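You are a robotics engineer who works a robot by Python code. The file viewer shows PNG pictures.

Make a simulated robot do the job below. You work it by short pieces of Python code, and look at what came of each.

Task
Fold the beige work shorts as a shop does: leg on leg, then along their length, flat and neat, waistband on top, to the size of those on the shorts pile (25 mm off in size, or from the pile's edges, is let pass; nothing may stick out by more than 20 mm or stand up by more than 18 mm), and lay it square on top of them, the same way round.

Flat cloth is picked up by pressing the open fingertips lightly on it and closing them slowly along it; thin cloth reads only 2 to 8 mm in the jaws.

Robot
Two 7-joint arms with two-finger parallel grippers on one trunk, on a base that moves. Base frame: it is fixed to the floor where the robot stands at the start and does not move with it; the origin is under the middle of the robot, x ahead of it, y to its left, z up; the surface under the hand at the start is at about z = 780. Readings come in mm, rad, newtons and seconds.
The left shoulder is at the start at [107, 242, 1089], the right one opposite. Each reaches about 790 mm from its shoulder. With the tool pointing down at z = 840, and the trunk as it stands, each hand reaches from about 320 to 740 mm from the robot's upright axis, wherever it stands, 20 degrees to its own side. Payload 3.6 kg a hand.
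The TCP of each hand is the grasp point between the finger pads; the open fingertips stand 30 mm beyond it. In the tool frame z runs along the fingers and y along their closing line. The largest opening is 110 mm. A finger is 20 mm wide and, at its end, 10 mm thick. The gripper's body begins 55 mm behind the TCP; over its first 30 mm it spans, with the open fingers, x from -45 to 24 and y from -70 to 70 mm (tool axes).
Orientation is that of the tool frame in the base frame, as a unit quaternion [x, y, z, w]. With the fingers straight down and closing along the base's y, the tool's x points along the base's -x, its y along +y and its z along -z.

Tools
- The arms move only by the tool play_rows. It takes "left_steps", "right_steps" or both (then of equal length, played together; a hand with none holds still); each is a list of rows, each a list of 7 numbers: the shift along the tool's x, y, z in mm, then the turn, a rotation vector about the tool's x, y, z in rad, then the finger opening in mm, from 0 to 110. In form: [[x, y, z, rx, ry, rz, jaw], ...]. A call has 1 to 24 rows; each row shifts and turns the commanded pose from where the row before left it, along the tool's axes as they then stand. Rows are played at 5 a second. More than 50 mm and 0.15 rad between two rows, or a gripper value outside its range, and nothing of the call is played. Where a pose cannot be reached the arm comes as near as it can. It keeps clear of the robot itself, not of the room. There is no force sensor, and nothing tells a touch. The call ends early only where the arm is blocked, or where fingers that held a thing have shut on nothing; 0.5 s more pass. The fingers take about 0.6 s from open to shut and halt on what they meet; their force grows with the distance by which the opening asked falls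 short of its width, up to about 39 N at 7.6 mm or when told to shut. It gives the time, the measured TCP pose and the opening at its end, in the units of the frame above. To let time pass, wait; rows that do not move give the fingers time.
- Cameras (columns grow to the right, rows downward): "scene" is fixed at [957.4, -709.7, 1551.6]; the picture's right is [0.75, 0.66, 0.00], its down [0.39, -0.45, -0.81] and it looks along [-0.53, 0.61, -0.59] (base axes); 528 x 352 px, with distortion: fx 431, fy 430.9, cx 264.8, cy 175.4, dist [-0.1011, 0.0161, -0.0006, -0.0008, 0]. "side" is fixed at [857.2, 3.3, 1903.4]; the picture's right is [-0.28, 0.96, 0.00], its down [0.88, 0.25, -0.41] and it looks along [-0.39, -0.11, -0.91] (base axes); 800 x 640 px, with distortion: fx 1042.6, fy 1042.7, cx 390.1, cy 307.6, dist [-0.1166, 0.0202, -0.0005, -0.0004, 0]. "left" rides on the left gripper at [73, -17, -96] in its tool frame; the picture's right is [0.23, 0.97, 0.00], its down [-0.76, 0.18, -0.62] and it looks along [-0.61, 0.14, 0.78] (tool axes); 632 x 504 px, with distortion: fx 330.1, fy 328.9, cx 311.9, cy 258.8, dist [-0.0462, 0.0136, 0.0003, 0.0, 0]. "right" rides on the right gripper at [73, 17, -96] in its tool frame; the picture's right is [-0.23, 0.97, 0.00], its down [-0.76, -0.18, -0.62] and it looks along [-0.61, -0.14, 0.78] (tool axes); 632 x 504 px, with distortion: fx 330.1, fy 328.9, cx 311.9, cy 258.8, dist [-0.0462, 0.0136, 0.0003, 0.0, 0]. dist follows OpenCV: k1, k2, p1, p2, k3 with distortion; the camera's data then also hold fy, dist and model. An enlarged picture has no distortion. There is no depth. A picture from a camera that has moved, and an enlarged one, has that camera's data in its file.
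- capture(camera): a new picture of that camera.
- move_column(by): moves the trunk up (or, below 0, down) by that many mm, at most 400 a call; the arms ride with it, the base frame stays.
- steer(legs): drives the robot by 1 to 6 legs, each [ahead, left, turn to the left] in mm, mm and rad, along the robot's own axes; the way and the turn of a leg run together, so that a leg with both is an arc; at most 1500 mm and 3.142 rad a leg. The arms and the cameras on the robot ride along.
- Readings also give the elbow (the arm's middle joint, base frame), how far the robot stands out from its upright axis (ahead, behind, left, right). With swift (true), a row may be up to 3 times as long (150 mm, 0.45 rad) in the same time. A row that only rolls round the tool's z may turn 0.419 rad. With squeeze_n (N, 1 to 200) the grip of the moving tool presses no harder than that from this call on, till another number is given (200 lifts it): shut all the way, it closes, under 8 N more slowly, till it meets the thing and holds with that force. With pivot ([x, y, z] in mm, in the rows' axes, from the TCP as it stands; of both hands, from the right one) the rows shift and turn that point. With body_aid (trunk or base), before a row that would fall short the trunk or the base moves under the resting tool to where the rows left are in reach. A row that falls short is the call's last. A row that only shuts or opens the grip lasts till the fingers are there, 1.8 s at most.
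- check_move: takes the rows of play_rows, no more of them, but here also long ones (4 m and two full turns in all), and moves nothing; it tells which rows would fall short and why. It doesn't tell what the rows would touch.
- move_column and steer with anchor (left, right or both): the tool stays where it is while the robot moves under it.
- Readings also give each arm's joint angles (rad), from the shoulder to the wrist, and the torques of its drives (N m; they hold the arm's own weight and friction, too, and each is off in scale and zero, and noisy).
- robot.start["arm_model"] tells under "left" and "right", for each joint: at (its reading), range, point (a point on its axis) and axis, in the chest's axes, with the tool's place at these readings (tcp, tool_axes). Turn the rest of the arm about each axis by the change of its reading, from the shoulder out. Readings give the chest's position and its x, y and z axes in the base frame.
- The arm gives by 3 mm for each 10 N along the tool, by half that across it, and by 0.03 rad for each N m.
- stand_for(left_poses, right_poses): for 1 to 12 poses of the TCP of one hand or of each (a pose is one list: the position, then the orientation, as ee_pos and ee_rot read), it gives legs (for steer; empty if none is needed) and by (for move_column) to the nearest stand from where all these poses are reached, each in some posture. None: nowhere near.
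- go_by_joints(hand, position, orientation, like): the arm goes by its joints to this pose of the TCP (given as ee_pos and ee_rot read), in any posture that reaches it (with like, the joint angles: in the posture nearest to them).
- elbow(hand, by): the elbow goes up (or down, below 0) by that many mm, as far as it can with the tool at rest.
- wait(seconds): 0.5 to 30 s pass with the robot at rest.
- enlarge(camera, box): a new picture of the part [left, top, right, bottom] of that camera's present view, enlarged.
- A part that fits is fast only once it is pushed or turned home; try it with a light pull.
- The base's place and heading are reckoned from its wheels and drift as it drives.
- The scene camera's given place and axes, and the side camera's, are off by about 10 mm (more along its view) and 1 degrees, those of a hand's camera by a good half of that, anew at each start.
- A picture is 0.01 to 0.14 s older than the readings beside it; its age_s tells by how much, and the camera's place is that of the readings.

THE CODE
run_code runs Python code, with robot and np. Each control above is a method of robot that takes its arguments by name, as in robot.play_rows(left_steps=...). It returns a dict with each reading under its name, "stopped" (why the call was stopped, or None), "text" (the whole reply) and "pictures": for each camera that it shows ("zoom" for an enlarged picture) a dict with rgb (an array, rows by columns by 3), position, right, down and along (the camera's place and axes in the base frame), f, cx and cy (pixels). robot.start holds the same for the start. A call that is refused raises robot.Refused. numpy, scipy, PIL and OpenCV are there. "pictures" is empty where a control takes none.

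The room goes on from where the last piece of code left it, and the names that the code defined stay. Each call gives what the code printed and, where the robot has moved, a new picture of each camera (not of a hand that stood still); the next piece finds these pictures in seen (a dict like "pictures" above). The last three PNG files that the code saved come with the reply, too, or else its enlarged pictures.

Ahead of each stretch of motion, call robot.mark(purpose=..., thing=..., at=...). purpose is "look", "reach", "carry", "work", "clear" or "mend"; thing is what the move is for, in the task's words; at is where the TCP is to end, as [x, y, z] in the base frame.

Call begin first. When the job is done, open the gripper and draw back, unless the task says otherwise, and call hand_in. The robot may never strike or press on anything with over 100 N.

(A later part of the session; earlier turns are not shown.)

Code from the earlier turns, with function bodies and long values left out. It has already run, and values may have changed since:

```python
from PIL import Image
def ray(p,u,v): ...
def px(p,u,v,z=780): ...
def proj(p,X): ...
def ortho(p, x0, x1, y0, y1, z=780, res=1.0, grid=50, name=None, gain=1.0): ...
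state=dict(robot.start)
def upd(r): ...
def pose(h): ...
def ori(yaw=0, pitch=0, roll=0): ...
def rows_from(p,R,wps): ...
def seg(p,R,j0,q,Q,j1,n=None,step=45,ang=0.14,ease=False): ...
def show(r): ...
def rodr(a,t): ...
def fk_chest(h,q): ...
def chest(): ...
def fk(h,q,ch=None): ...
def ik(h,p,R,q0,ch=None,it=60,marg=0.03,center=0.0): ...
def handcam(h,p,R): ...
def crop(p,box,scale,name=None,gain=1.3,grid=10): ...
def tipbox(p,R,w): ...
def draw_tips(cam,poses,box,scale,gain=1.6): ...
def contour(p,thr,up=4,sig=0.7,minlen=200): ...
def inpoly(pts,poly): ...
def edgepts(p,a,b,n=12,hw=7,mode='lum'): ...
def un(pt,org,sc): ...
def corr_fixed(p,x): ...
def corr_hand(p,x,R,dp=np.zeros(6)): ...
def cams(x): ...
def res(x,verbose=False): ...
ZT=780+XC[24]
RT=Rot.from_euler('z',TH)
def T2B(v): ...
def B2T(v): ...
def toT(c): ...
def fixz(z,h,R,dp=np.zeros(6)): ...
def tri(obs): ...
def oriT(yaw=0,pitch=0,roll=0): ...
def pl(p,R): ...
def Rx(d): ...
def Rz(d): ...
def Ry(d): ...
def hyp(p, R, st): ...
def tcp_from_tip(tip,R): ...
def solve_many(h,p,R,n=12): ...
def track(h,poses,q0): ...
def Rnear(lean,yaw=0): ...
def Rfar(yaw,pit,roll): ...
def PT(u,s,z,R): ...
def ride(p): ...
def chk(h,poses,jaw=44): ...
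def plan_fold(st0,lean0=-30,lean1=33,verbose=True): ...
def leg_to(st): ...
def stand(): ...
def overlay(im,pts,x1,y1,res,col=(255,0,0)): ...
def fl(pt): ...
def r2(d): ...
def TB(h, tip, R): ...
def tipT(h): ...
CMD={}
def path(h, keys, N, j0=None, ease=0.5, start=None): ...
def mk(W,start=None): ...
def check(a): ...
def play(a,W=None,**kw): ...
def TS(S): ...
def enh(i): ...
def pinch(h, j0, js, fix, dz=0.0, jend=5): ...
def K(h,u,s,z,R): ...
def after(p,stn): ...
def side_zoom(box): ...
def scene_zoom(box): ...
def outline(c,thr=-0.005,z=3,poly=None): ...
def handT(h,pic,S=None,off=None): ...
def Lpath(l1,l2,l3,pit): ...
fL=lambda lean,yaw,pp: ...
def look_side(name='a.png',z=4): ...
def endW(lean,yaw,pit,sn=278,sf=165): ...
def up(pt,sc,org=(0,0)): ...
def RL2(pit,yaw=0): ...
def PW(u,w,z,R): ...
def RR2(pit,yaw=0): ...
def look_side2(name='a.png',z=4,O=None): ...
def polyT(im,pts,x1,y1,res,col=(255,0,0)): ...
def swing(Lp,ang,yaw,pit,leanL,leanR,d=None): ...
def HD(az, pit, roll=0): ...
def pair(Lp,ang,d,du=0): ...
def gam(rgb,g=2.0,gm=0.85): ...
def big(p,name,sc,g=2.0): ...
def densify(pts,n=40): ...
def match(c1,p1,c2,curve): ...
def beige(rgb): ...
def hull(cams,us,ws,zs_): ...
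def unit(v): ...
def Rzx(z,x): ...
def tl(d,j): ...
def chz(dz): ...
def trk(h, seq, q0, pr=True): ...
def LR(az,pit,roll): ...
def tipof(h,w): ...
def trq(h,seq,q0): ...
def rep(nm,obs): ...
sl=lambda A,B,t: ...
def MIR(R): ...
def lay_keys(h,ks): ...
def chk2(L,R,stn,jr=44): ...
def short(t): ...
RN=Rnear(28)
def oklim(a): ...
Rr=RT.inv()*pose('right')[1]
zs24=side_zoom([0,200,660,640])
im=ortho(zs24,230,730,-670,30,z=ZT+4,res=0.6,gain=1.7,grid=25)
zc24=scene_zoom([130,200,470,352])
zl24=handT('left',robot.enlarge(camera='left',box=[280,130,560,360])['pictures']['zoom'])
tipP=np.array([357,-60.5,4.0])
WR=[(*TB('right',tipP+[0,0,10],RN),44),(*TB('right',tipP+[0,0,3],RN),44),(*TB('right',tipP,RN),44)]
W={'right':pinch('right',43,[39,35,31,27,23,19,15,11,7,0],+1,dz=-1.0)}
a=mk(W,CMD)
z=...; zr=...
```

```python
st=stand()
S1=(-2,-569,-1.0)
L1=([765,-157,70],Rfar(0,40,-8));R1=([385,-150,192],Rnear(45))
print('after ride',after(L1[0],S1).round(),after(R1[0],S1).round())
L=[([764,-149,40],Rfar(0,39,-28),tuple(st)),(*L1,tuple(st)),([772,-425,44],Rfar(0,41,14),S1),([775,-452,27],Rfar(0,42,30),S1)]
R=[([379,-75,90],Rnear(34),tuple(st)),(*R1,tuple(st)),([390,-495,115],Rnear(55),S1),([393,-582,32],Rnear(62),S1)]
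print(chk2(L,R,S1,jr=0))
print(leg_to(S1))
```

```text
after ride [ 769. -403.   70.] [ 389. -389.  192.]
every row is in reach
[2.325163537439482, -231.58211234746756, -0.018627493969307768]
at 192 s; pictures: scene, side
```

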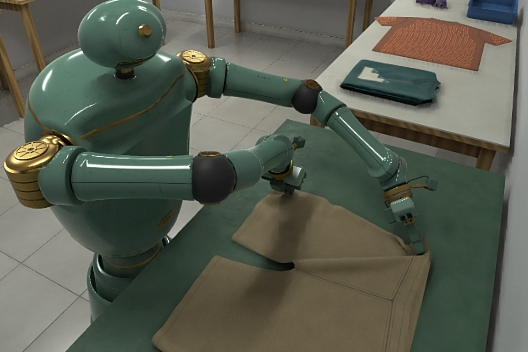

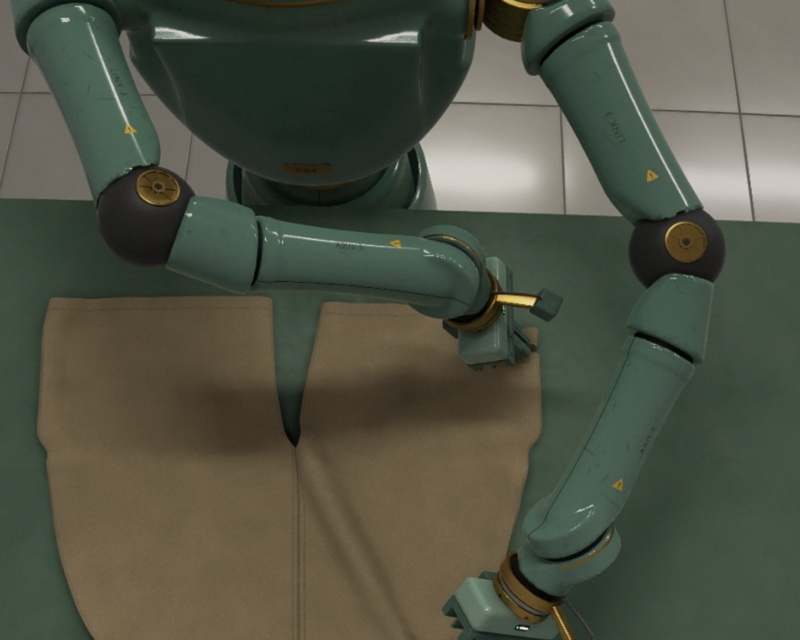

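```python
S1=(-3,-563,0.0)
L=[([764,-149,40],Rfar(0,39,-28),tuple(st)),(*L1,tuple(st)),([772,-425,44],Rfar(0,41,14),S1),([775,-455,27],Rfar(0,42,30),S1)]
R=[([379,-75,90],Rnear(34),tuple(st)),(*R1,tuple(st)),([390,-495,115],Rnear(55),S1),([393,-582,32],Rnear(62),S1)]
t=chk2(L,R,S1,jr=0);print(t)
W={'left':path('left',[(0.5,*TB('left',[764,-150,44],Rfar(0,39,-26)),0),(1,*TB('left',*L1),0)],10,j0=0,start=CMD['left'],ease=0.7),
   'right':path('right',[(0.5,*TB('right',[380,-82,105],Rnear(35)),0),(1,*TB('right',*R1),0)],10,j0=0,start=CMD['right'],ease=0.7)}
a=mk(W,CMD)
if short(t)=='OK' and oklim(a) and check(a):
    robot.mark(purpose='work',thing='beige work shorts (fold leg on leg)',at=list(TB('right',[393,-582,32],Rnear(62))[0]))
    r=play(a,W)
    if r['stopped'] is None and state['right_width']>2 and state['left_width']>2:
        r=upd(robot.steer(legs=[leg_to(S1)]));print(r['stopped'],stand(),tipT('left').round(),tipT('right').round(),state['left_width'],state['right_width'])
        for h in('left','right'): CMD[h]=pose(h)
        zs25=side_zoom([0,200,660,640]);im=ortho(zs25,230,730,-700,-100,z=ZT+4,res=0.6,gain=1.7,grid=25)
        O24=toT_pts=None
        Image.fromarray(im).save('a.png')
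```

```text
every row is in reach
left 10 max step 8.4 0.082
right 10 max step 29.2 0.045
every row is in reach
stopped None t 194.7 chest [165.8, -303.5, 1093.6]
left tip [ 765.8 -157.2   70.6] width 3.2 q [1.988, 0.4, -2.143, 1.211, 1.511, -0.717, -1.827] tau [24.9, -0.47, 3.99, -1.8, -0.33, 0.16, -0.13]
   off from aim [ 1.  -0.2  0.7] [ 0.003  0.006 -0.005]
right tip [ 385.8 -150.3  191.2] width 3.6 q [2.089, 0.162, -1.684, 1.936, -1.745, 0.754, 0.091] tau [14.07, 0.88, 7.84, -2.12, -0.03, -0.71, -0.11]
   off from aim [ 0.7 -0.3 -0.7] [-0.001 -0.005  0.   ]
None [   1.1 -568.1    0.1] [ 767. -387.   71.] [ 387. -380.  192.] 3.2 3.6
at 197 s; pictures: scene, right, left, side, a.png
```

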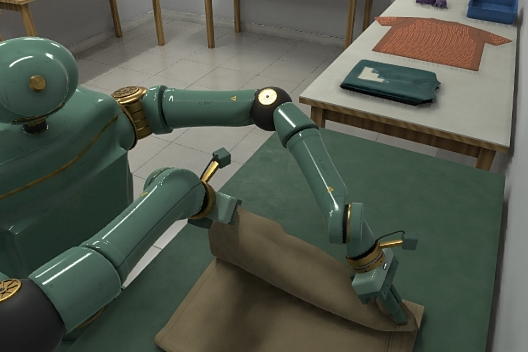

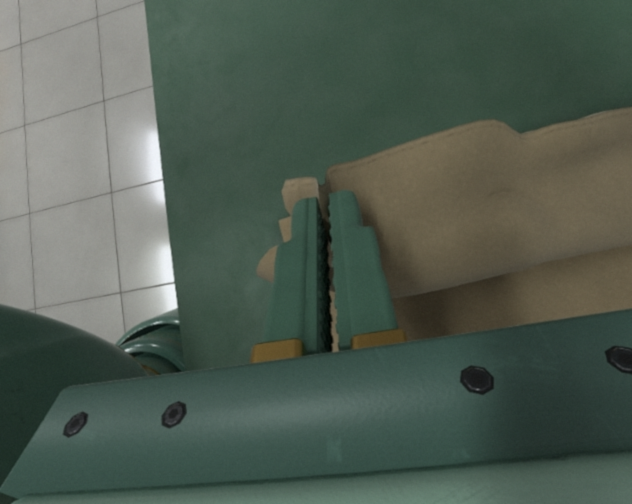

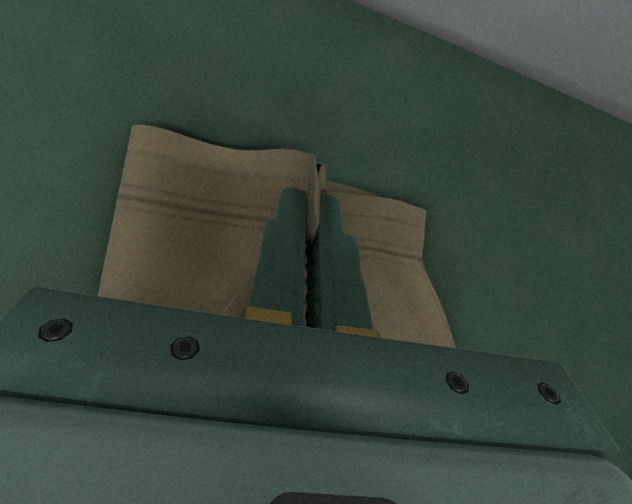

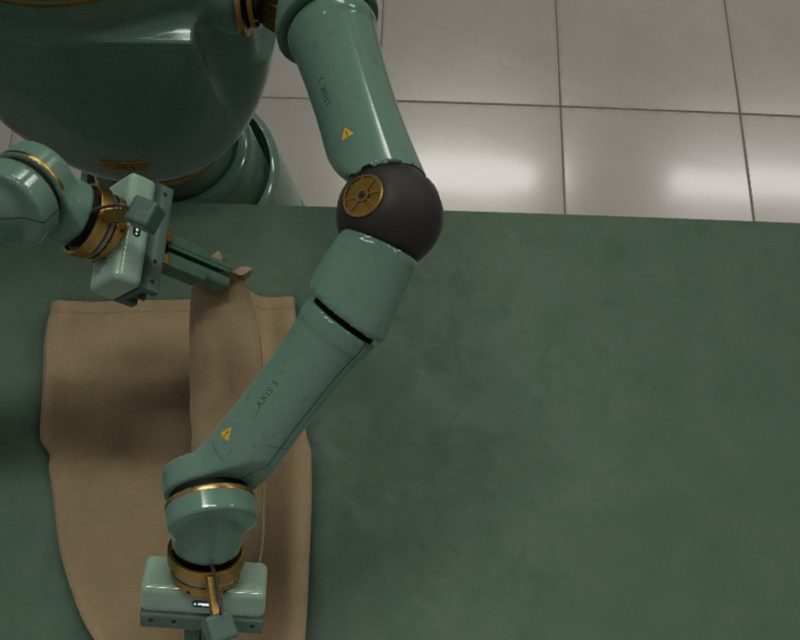

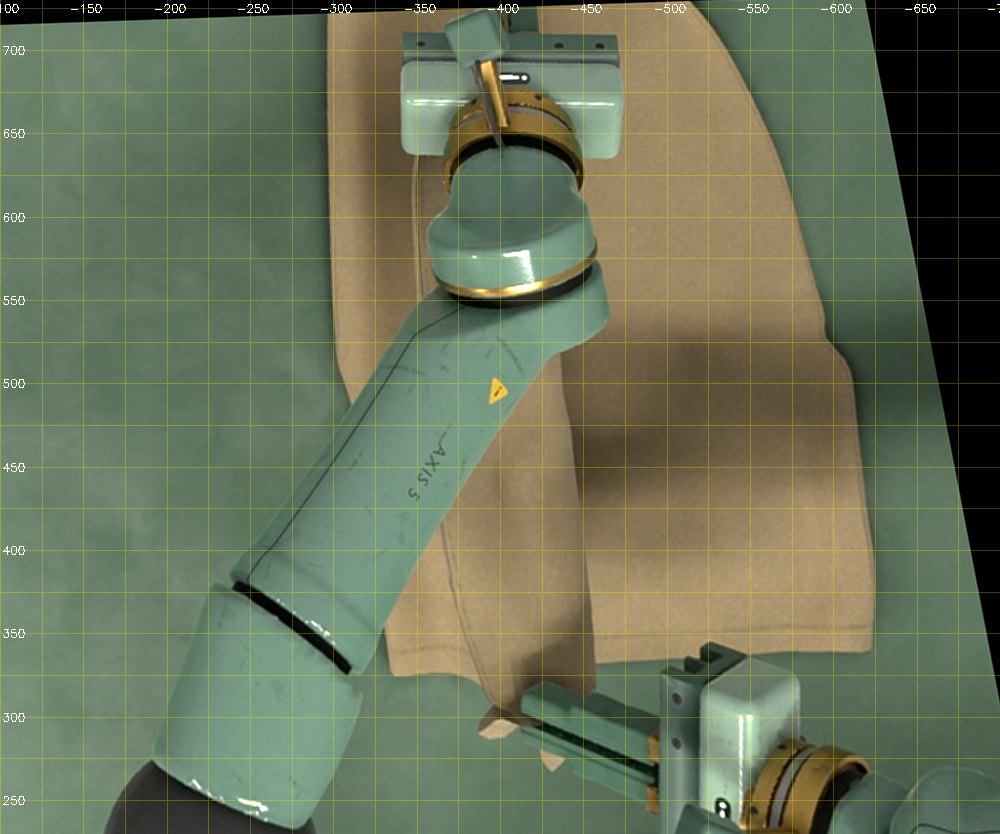

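```python
l25=handT('left',robot.capture(camera='left')['pictures']['left'])
for nm,p,zz in [('B corner',(427,210),8),('B seam end',(423,261),8),('B crease',(378,194),4),('B side',(455,345),4),('fold top',(133,125),15),('fold seam',(119,200),15)]:
    print(nm,px(l25,*p,ZT+zz)[:2].round())
Image.fromarray(ortho(l25,620,860,-580,-240,z=ZT+5,res=0.35,gain=1.9,grid=25)).save('a.png')
zl=robot.enlarge(camera='left',box=[240,130,400,300])['pictures']['zoom'];big(zl,'b.png',1.3,2.2)
```

```text
B corner [ 798. -487.]
B seam end [ 761. -491.]
B crease [ 801. -449.]
B side [ 704. -534.]
fold top [ 801. -296.]
fold seam [ 760. -297.]
at 197 s; pictures: a.png, b.png
```

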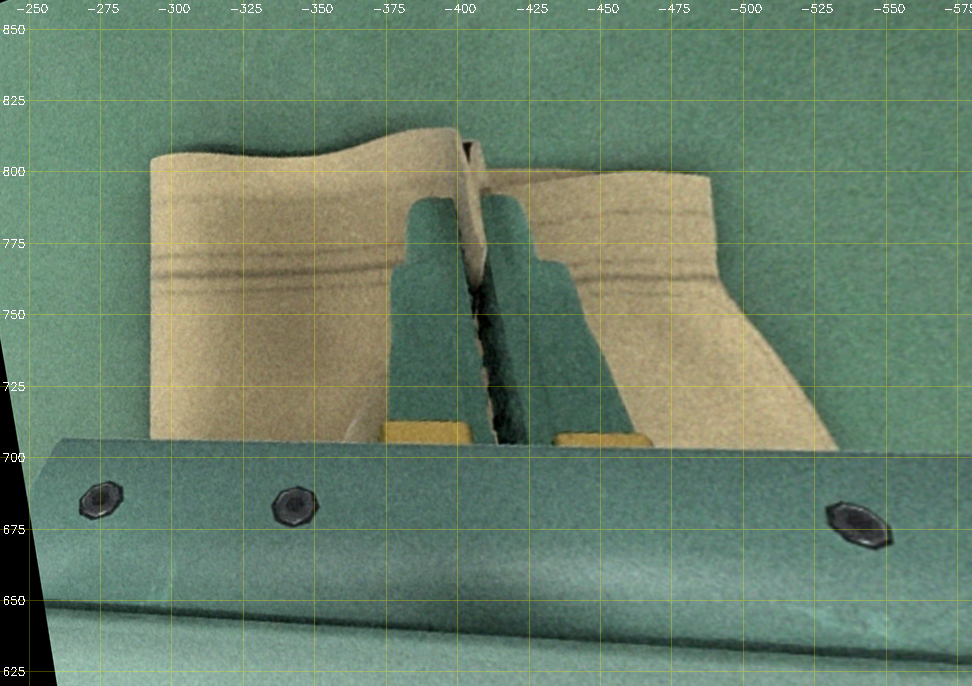

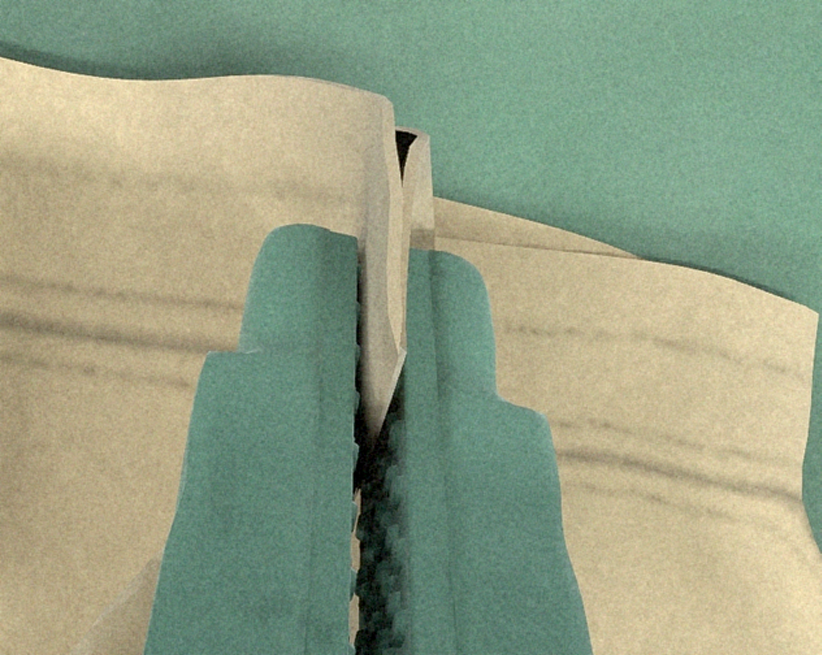

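```python
zlT=handT('left',zl);tp=tipT('left')+[0,0,ZT];Rl=RT.inv()*pose('left')[1];yv=Rl.apply([0,1,0])
for nm,p in [('cloth end top',(375,445)),('fingertip L',(358,236)),('knee',(403,350))]:
    d=ray(zlT,*up(p,1.3))[0];o=np.array(zlT['position'])
    for yy in(-1.5,0,1.5):
        t=((tp-o)@yv+yy)/(d@yv);print(nm,yy,Rl.inv().apply(o+t*d-tp).round())
    xv=Rl.apply([1,0,0])
    for xx in (10,18):
        t=((tp-o)@xv+xx)/(d@xv);print('   x=',xx,Rl.inv().apply(o+t*d-tp).round())
```

```text
cloth end top -1.5 [  9.  -2. -38.]
cloth end top 0 [  2.   0. -28.]
cloth end top 1.5 [ -4.   1. -19.]
   x= 10 [ 10.  -2. -39.]
   x= 18 [ 18.  -4. -50.]
fingertip L -1.5 [-2. -2. 23.]
fingertip L 0 [-10.  -0.  39.]
fingertip L 1.5 [-18.   2.  54.]
   x= 10 [10. -4. -1.]
   x= 18 [ 18.  -5. -17.]
knee -1.5 [ 19.  -2. -38.]
knee 0 [ 14.   0. -28.]
knee 1.5 [  8.   2. -19.]
   x= 10 [ 10.   1. -23.]
   x= 18 [ 18.  -1. -36.]
at 197 s; pictures: none, as the robot has not moved
```

```python
W={'left':path('left',[(0.5,*TB('left',[773,-418,48],Rfar(0,41,14)),0),(1,*TB('left',[778,-444,27],Rfar(0,42,33)),0)],13,j0=0,start=CMD['left'],ease=0.6),
   'right':path('right',[(0.5,*TB('right',[392,-487,112],Rnear(56)),0),(1,*TB('right',[396,-578,35],Rnear(66)),0)],13,j0=0,start=CMD['right'],ease=0.6)}
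a=mk(W,CMD)
if oklim(a) and check(a):
    play(a,W)
    zs26=side_zoom([0,200,660,640]);im=ortho(zs26,230,730,-700,-200,z=ZT+8,res=0.55,gain=1.7,grid=25);Image.fromarray(im).save('a.png')
    l26=handT('left',robot.capture(camera='left')['pictures']['left']);big(l26,'b.png',1.6,1.9)
    zc26=scene_zoom([130,200,470,352]);big(zc26,'c.png',2,1.6)
```

```text
left 13 max step 9.2 0.076
right 13 max step 27.5 0.038
every row is in reach
stopped None t 200.3 chest [223.5, -525.9, 1093.4]
left tip [ 777.3 -444.3   27.7] width 3.2 q [1.74, -0.119, -2.138, 0.677, 1.346, -1.295, -1.826] tau [26.09, -0.03, 1.84, -1.0, -0.57, -0.22, -0.1]
   off from aim [-0.6 -0.3  0.8] [-0.004  0.002  0.002]
right tip [ 395.6 -579.    34.7] width 3.6 q [1.381, 0.944, -1.712, 2.138, -1.175, 0.358, -1.169] tau [10.85, 2.55, 5.62, 2.9, 0.32, -0.15, -0.11]
   off from aim [-0.5 -0.9 -0.1] [-0.005 -0.002 -0.004]
at 200 s; pictures: scene, right, left, side, a.png, b.png, c.png
```

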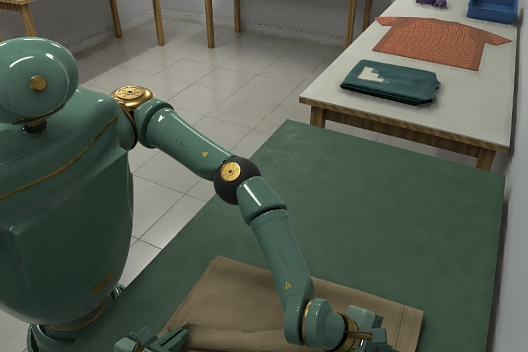

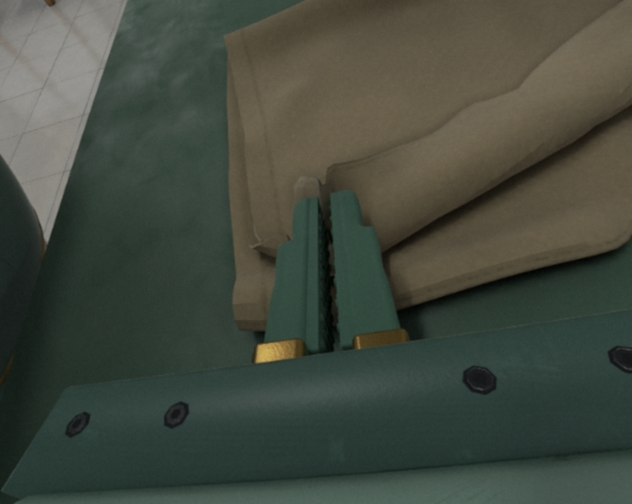

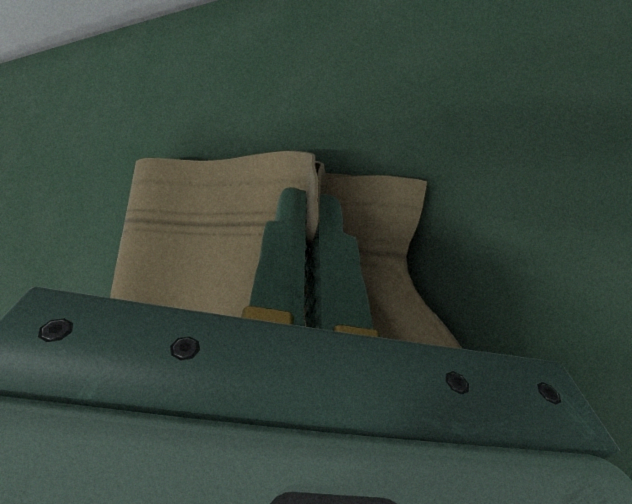

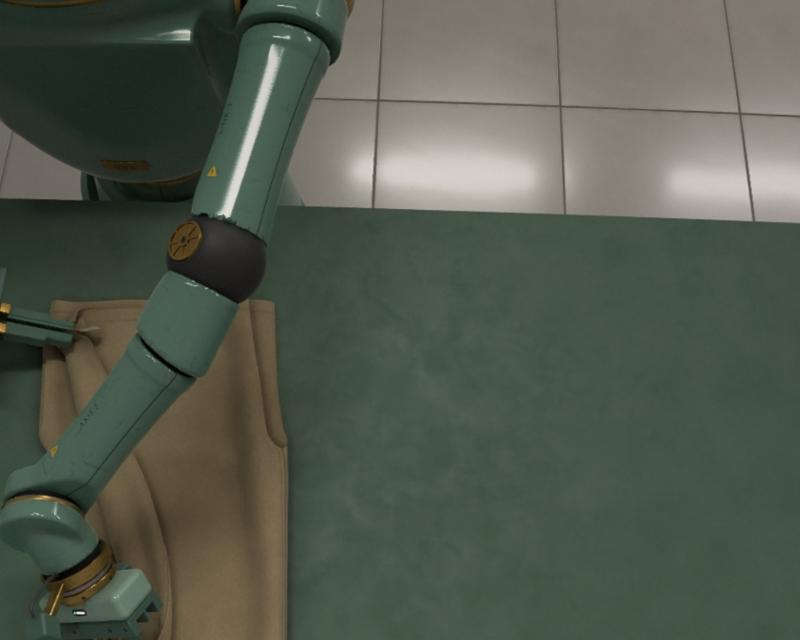

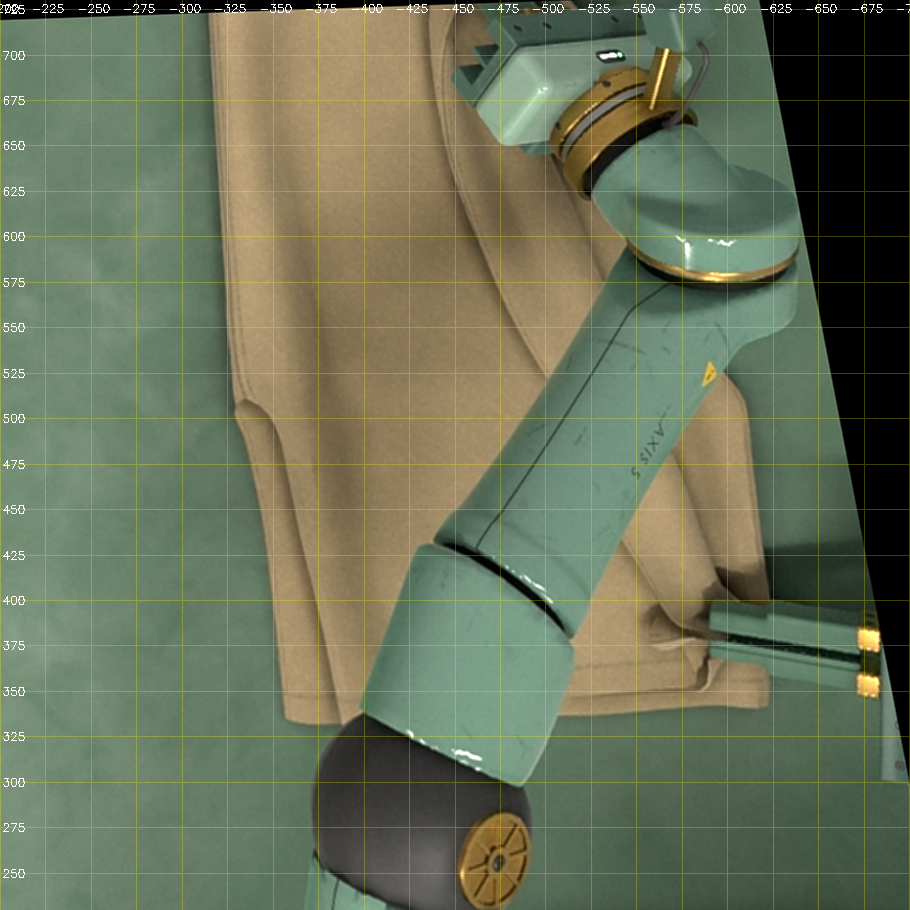

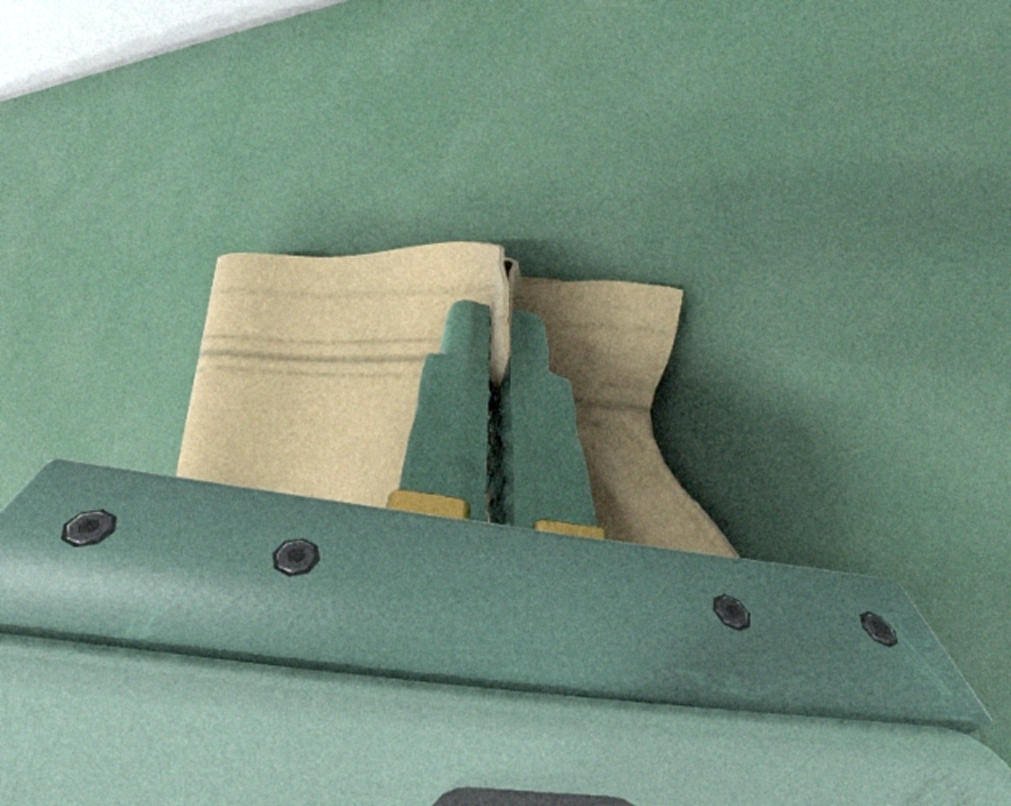

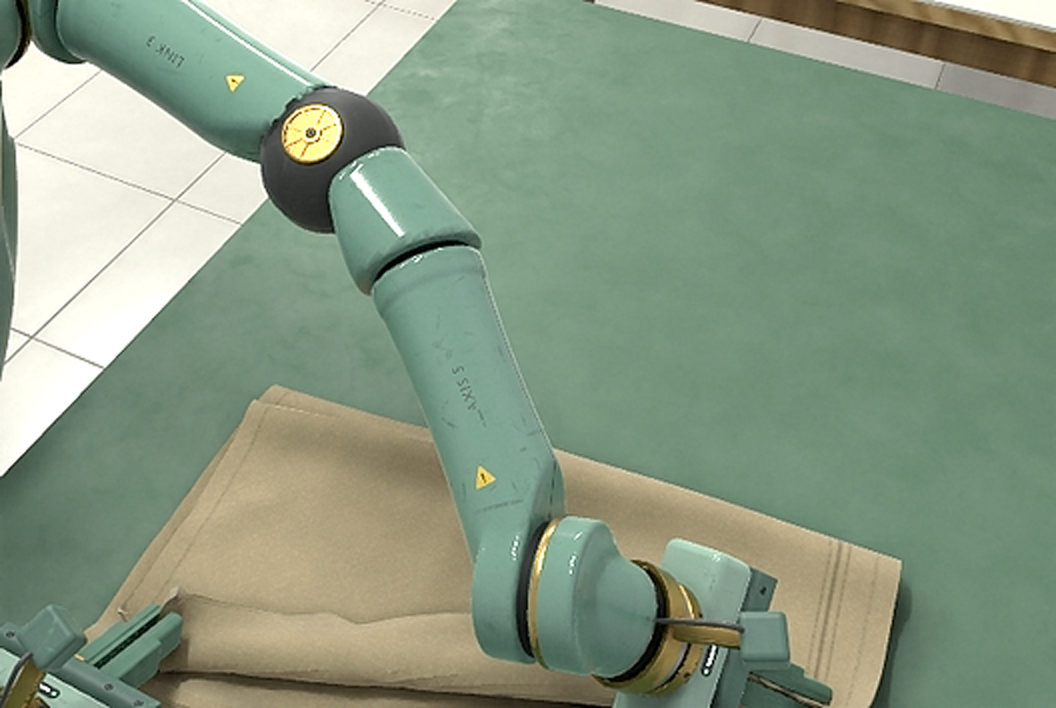

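```python
for nm,p,zz in [('A top near tip',(470,242),28),('A top mid',(330,257),12),('fold top',(220,256),15),('B corner',(683,289),8),('B top',(540,281),4)]:
    print(nm,px(l26,*up(p,1.6),ZT+zz)[:2].round())
W={'left':path('left',[(0.5,*TB('left',[773,-432,42],Rfar(0,41,24)),0),(1,*TB('left',[775,-442,27],Rfar(0,42,33)),0)],12,j0=0,start=CMD['left'],ease=0.5),
   'right':path('right',[(0.25,*TB('right',[389,-530,88],Rnear(66)),0),(0.5,*TB('right',[384,-470,118],Rnear(66)),0),(0.75,*TB('right',[381,-510,72],Rnear(66)),0),(1,*TB('right',[381,-553,35],Rnear(66)),0)],12,j0=0,start=CMD['right'],ease=0.3)}
print([round(np.linalg.norm(tipof('right',r)-tipof('left',l))) for l,r in zip(W['left'],W['right'])])
a=mk(W,CMD)
if oklim(a) and check(a):
    robot.mark(purpose='work',thing='beige work shorts (line the top leg up on the lower one)',at=list(W['right'][-1][0]))
    play(a,W)
    zs27=side_zoom([0,200,660,640]);im=ortho(zs27,230,730,-700,-200,z=ZT+8,res=0.55,gain=1.7,grid=25);Image.fromarray(im).save('a.png')
    r27=handT('right',robot.capture(camera='right')['pictures']['right']);big(r27,'b.png',1.6,1.9)
```

```text
A top near tip [ 805. -431.]
A top mid [ 807. -364.]
fold top [ 806. -307.]
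B corner [ 800. -489.]
B top [ 802. -445.]
[404, 403, 401, 399, 398, 398, 398, 399, 402, 405, 407, 409]
left 12 max step 5.0 0.037
right 12 max step 31.2 0.0
every row is in reach
stopped None t 203.2 chest [223.4, -526.4, 1093.1]
left tip [ 774.8 -442.3   28.3] width 3.2 q [1.747, -0.103, -2.131, 0.712, 1.339, -1.314, -1.805] tau [25.83, 0.52, 2.01, -0.95, -0.53, -0.38, -0.12]
   off from aim [-0.1 -0.4  1.4] [-0.     0.003  0.004]
right tip [ 380.9 -554.    35.2] width 3.6 q [1.883, 0.696, -2.344, 2.173, -1.805, -0.234, -0.061] tau [12.49, -1.27, 4.89, 2.27, -0.1, -0.78, -0.07]
   off from aim [-0.2 -1.   0.1] [ 0.004  0.001 -0.001]
at 203 s; pictures: scene, right, left, side, a.png, b.png
```

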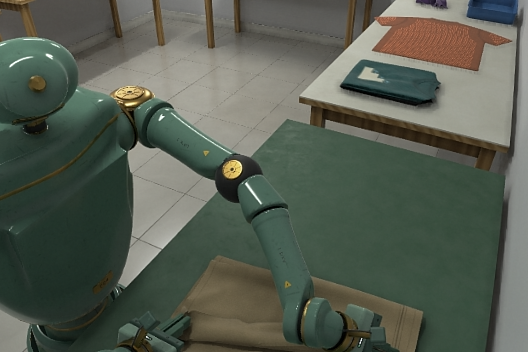

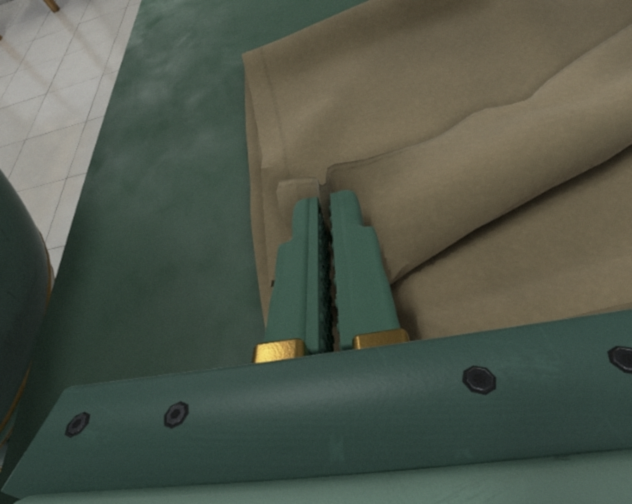

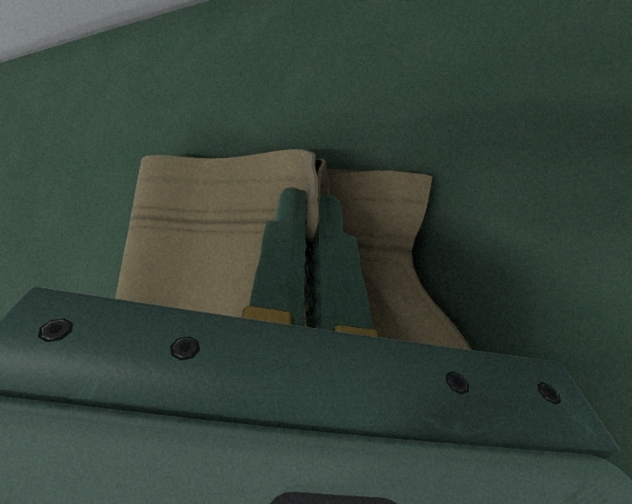

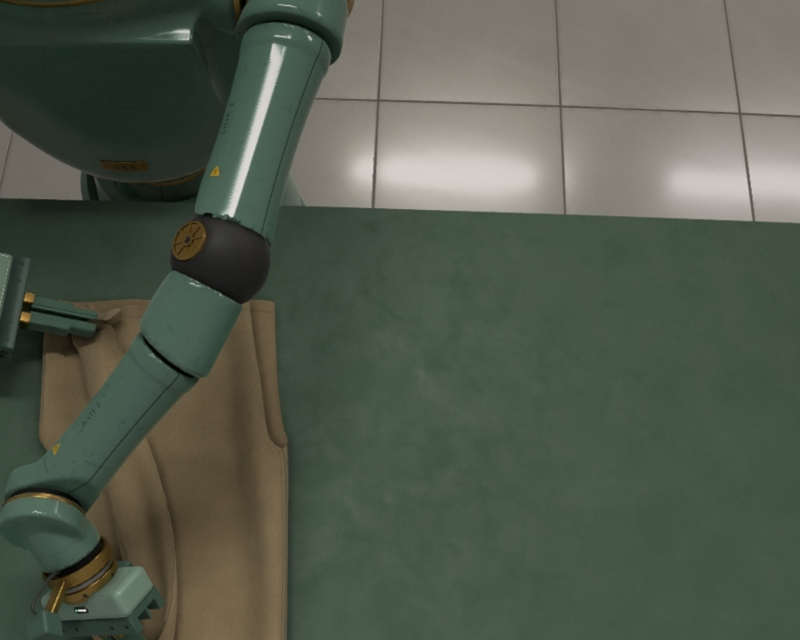

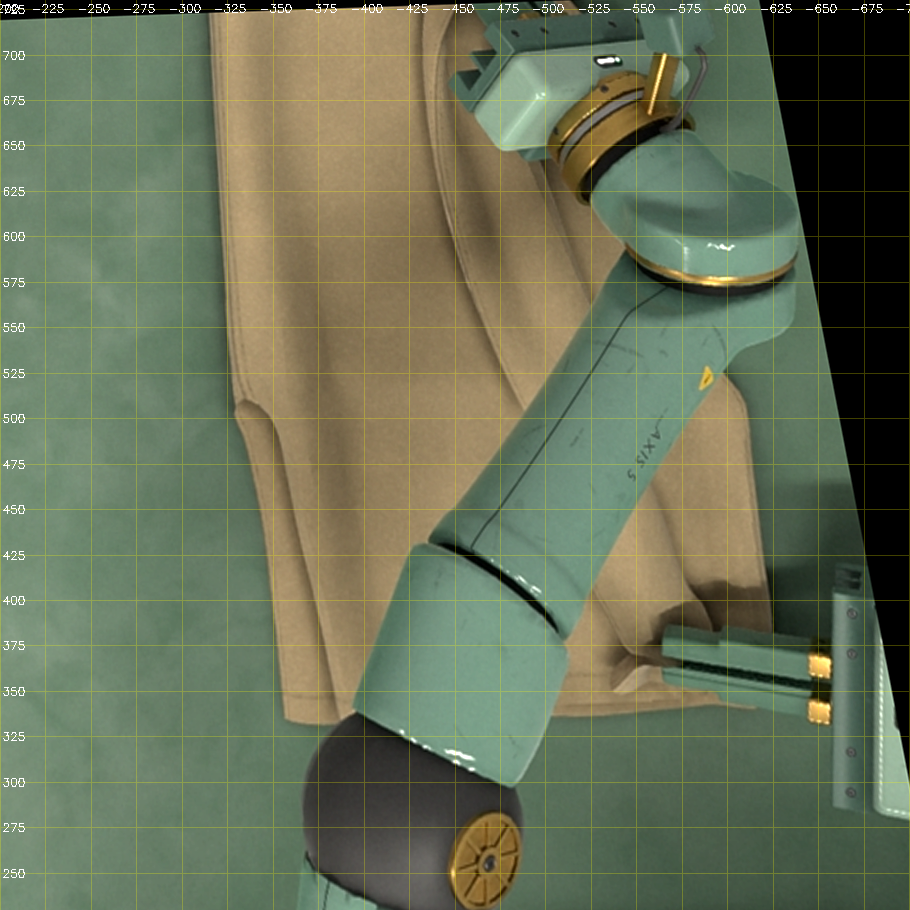

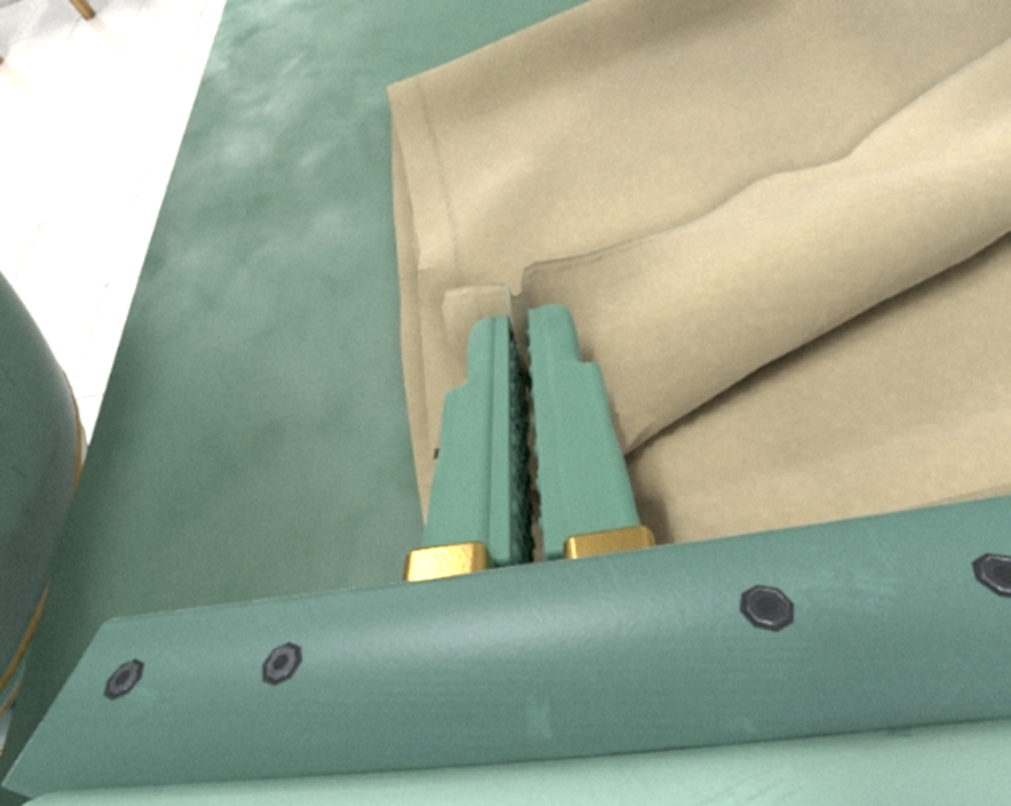

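```python
Rn=Rnear(66)
WR=[(*TB('right',p,Rn),j) for p,j in [([382,-561,38],0),([384,-572,41],0),([385,-578,42],14),([385,-586,43],30),([385,-604,46],36),([385,-634,54],40),([385,-668,68],44),([385,-696,86],44),([385,-712,100],44)]]
W={'right':WR};a=mk(W,CMD)
if oklim(a) and check(a):
    robot.mark(purpose='clear',thing='beige work shorts (hem corner)',at=list(WR[-1][0]))
    play(a,W)
    zs28=side_zoom([0,200,660,640]);im=ortho(zs28,230,730,-700,-200,z=ZT+8,res=0.55,gain=1.7,grid=25);Image.fromarray(im).save('a.png')
    r28=handT('right',robot.capture(camera='right')['pictures']['right']);big(r28,'b.png',1.6,1.9)
```

```text
right 9 max step 36.8 0.0
right hand would fall short: row 8, 9 (row 8: joint 3, 5 at its end (1 is at the shoulder); short by 34.0 mm and 0.0 rad; another posture of the arm reaches the last pose; with body_aid the robot looks for a place from which the rows are in reach)
at 203 s; pictures: scene, side
```

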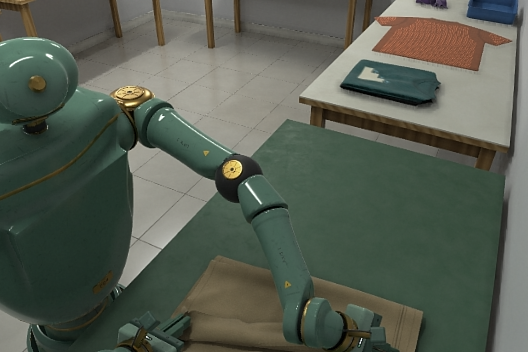

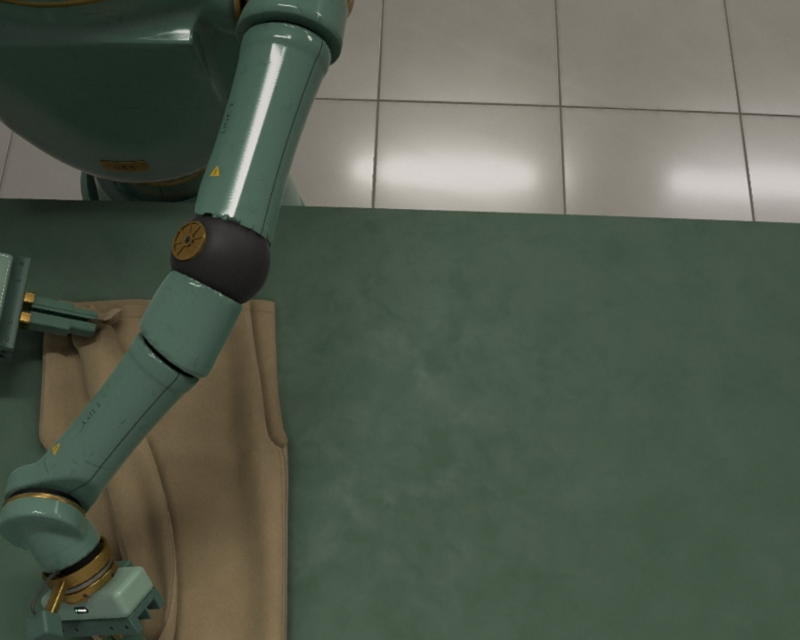

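```python
WR=[(*TB('right',p,Rnear(l)),j) for p,l,j in [([382,-561,38],66,0),([384,-572,41],65,0),([385,-578,42],64,14),([385,-586,43],62,30),([385,-604,46],59,36),([386,-634,54],54,40),([390,-664,70],47,44),([397,-684,92],40,48),([406,-690,116],33,52),([414,-686,132],28,56)]]
W={'right':WR};a=mk(W,CMD)
if oklim(a) and check(a):
    robot.mark(purpose='clear',thing='beige work shorts (hem corner)',at=list(WR[-1][0]))
    play(a,W)
    zs28=side_zoom([0,200,660,640]);im=ortho(zs28,230,730,-700,-200,z=ZT+8,res=0.55,gain=1.7,grid=25);Image.fromarray(im).save('a.png')
    r28=handT('right',robot.capture(camera='right')['pictures']['right']);big(r28,'b.png',1.6,1.9)
```

```text
right 10 max step 33.7 0.122
right hand would fall short: row 6, 7, 8, 9, 10 (row 6: joint 3, 5 at its end (1 is at the shoulder); short by 6.0 mm and 0.017 rad; another posture of the arm reaches the last pose; with body_aid the robot looks for a place from which the rows are in reach)
at 203 s; pictures: scene, side
```

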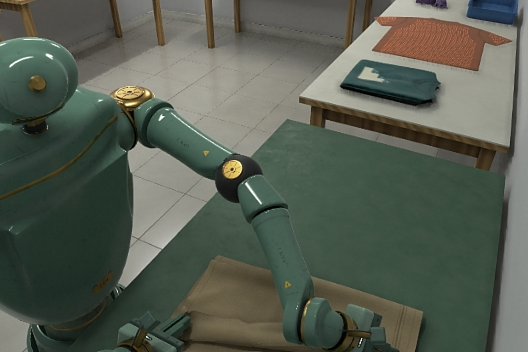

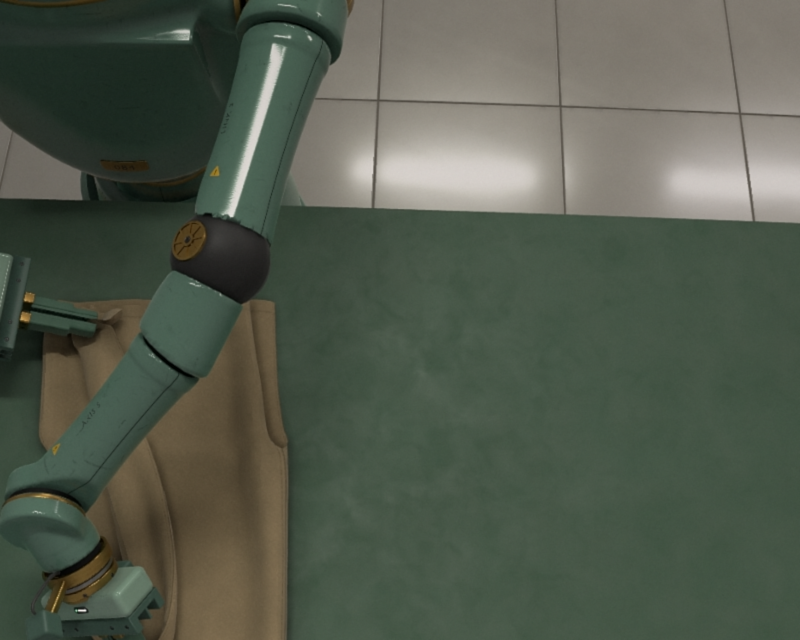

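```python
q=np.array(state['right_joint angles']);pp,RR,pts,axs=fk('right',q)
print('elbow',(B2T(pts[3])-[0,0,ZT]).round(),'wrist',(B2T(pts[5])-[0,0,ZT]).round(),'forearm',B2T(axs[4]).round(2),'q6 axis',B2T(axs[5]).round(2),'f',B2T(RR[:,2]).round(2))
for dq in(0.23,0.5,0.9):
    q2=q.copy();q2[5]+=dq;print(dq,B2T(fk('right',q2)[1][:,2]).round(2))
base=[([382,-561,38],0),([384,-572,41],0),([385,-578,42],14),([385,-586,43],30),([385,-604,46],36),([386,-634,54],40),([390,-664,70],44),([397,-684,92],48),([406,-690,116],52),([414,-686,132],56)]
for nm,leans,yaws,pits in [('early',[60,53,46,40,35,31,28,26,25,25],[0]*10,[0]*10),
                      ('fwd',[66,65,64,62,59,54,47,40,33,28],[0]*10,[2,5,8,12,16,20,22,22,22,22]),
                      ('back',[66,65,64,62,59,54,47,40,33,28],[0]*10,[-2,-5,-8,-12,-14,-14,-14,-12,-8,-4]),
                      ('yaw-',[64,62,59,56,52,47,42,36,31,28],[-3,-7,-12,-17,-22,-27,-32,-37,-42,-47],[0]*10)]:
    WR=[(*TB('right',p,Rz(y)*Ry(-pt)*Rnear(l)),j) for (p,j),l,y,pt in zip(base,leans,yaws,pits)]
    print(nm,short(robot.check_move(right_steps=rows_from(*CMD['right'],WR))['text'].split('\nat ')[0]))
```

```text
elbow [ 362. -989.  302.] wrist [ 382. -761.  126.] forearm [-0.02  0.82 -0.58] q6 axis [-0.86  0.48 -0.16] f [ 0.    0.92 -0.4 ]
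0.23 [-0.02  0.82 -0.58]
0.5 [-0.08  0.67 -0.74]
0.9 [-0.2   0.39 -0.9 ]
early OK
fwd right hand would fall short: row 8, 9, 10 (row 8: joint 4 at its end (1 is at the shoulder); short by 18.0 mm and 0.07 rad; the last pose is in reach 
back right hand would fall short: row 6, 7, 8, 9, 10 (row 6: joint 3, 5 at its end (1 is at the shoulder); short by 9.0 mm and 0.035 rad; another posture o
yaw- right hand would fall short: row 6, 7, 8, 9, 10 (row 6: joint 4 at its end (1 is at the shoulder); short by 19.0 mm and 0.07 rad; the last pose is in
at 203 s; pictures: scene, side
```

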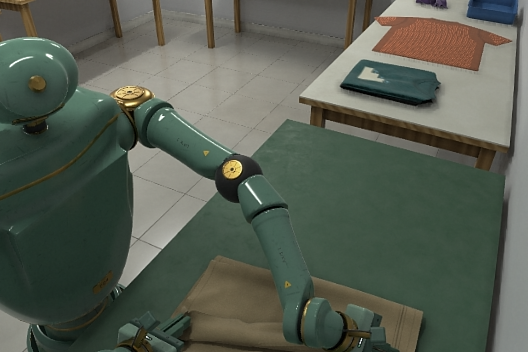

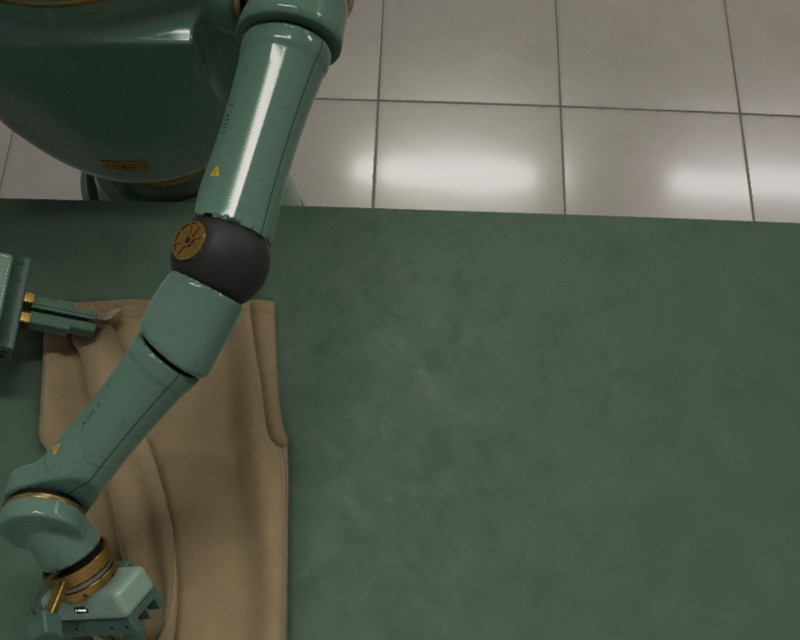

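```python
WR=[(*TB('right',p,Rnear(l)),j) for (p,j),l in zip(base,[60,53,46,40,35,31,28,26,25,25])]
W={'right':WR};a=mk(W,CMD)
if oklim(a) and check(a):
    robot.mark(purpose='clear',thing='beige work shorts (hem corner)',at=list(WR[-1][0]))
    play(a,W)
    zs28=side_zoom([0,200,660,640]);im=ortho(zs28,230,730,-700,-200,z=ZT+8,res=0.55,gain=1.7,grid=25);Image.fromarray(im).save('a.png')
    r28=handT('right',robot.capture(camera='right')['pictures']['right']);big(r28,'b.png',1.6,1.9)
```

```text
right 10 max step 33.4 0.122
every row is in reach
stopped None t 205.7 chest [224.1, -526.3, 1091.0]
right tip [ 412.9 -686.8  133.2] width 55.6 q [2.388, 0.923, -2.11, 2.269, -1.464, 1.054, -0.703] tau [11.98, -2.69, 6.01, -1.98, 0.17, -0.3, -0.08]
   off from aim [-1.2 -0.8  1.2] [ 0.001 -0.002 -0.001]
at 206 s; pictures: scene, right, side, a.png, b.png
```

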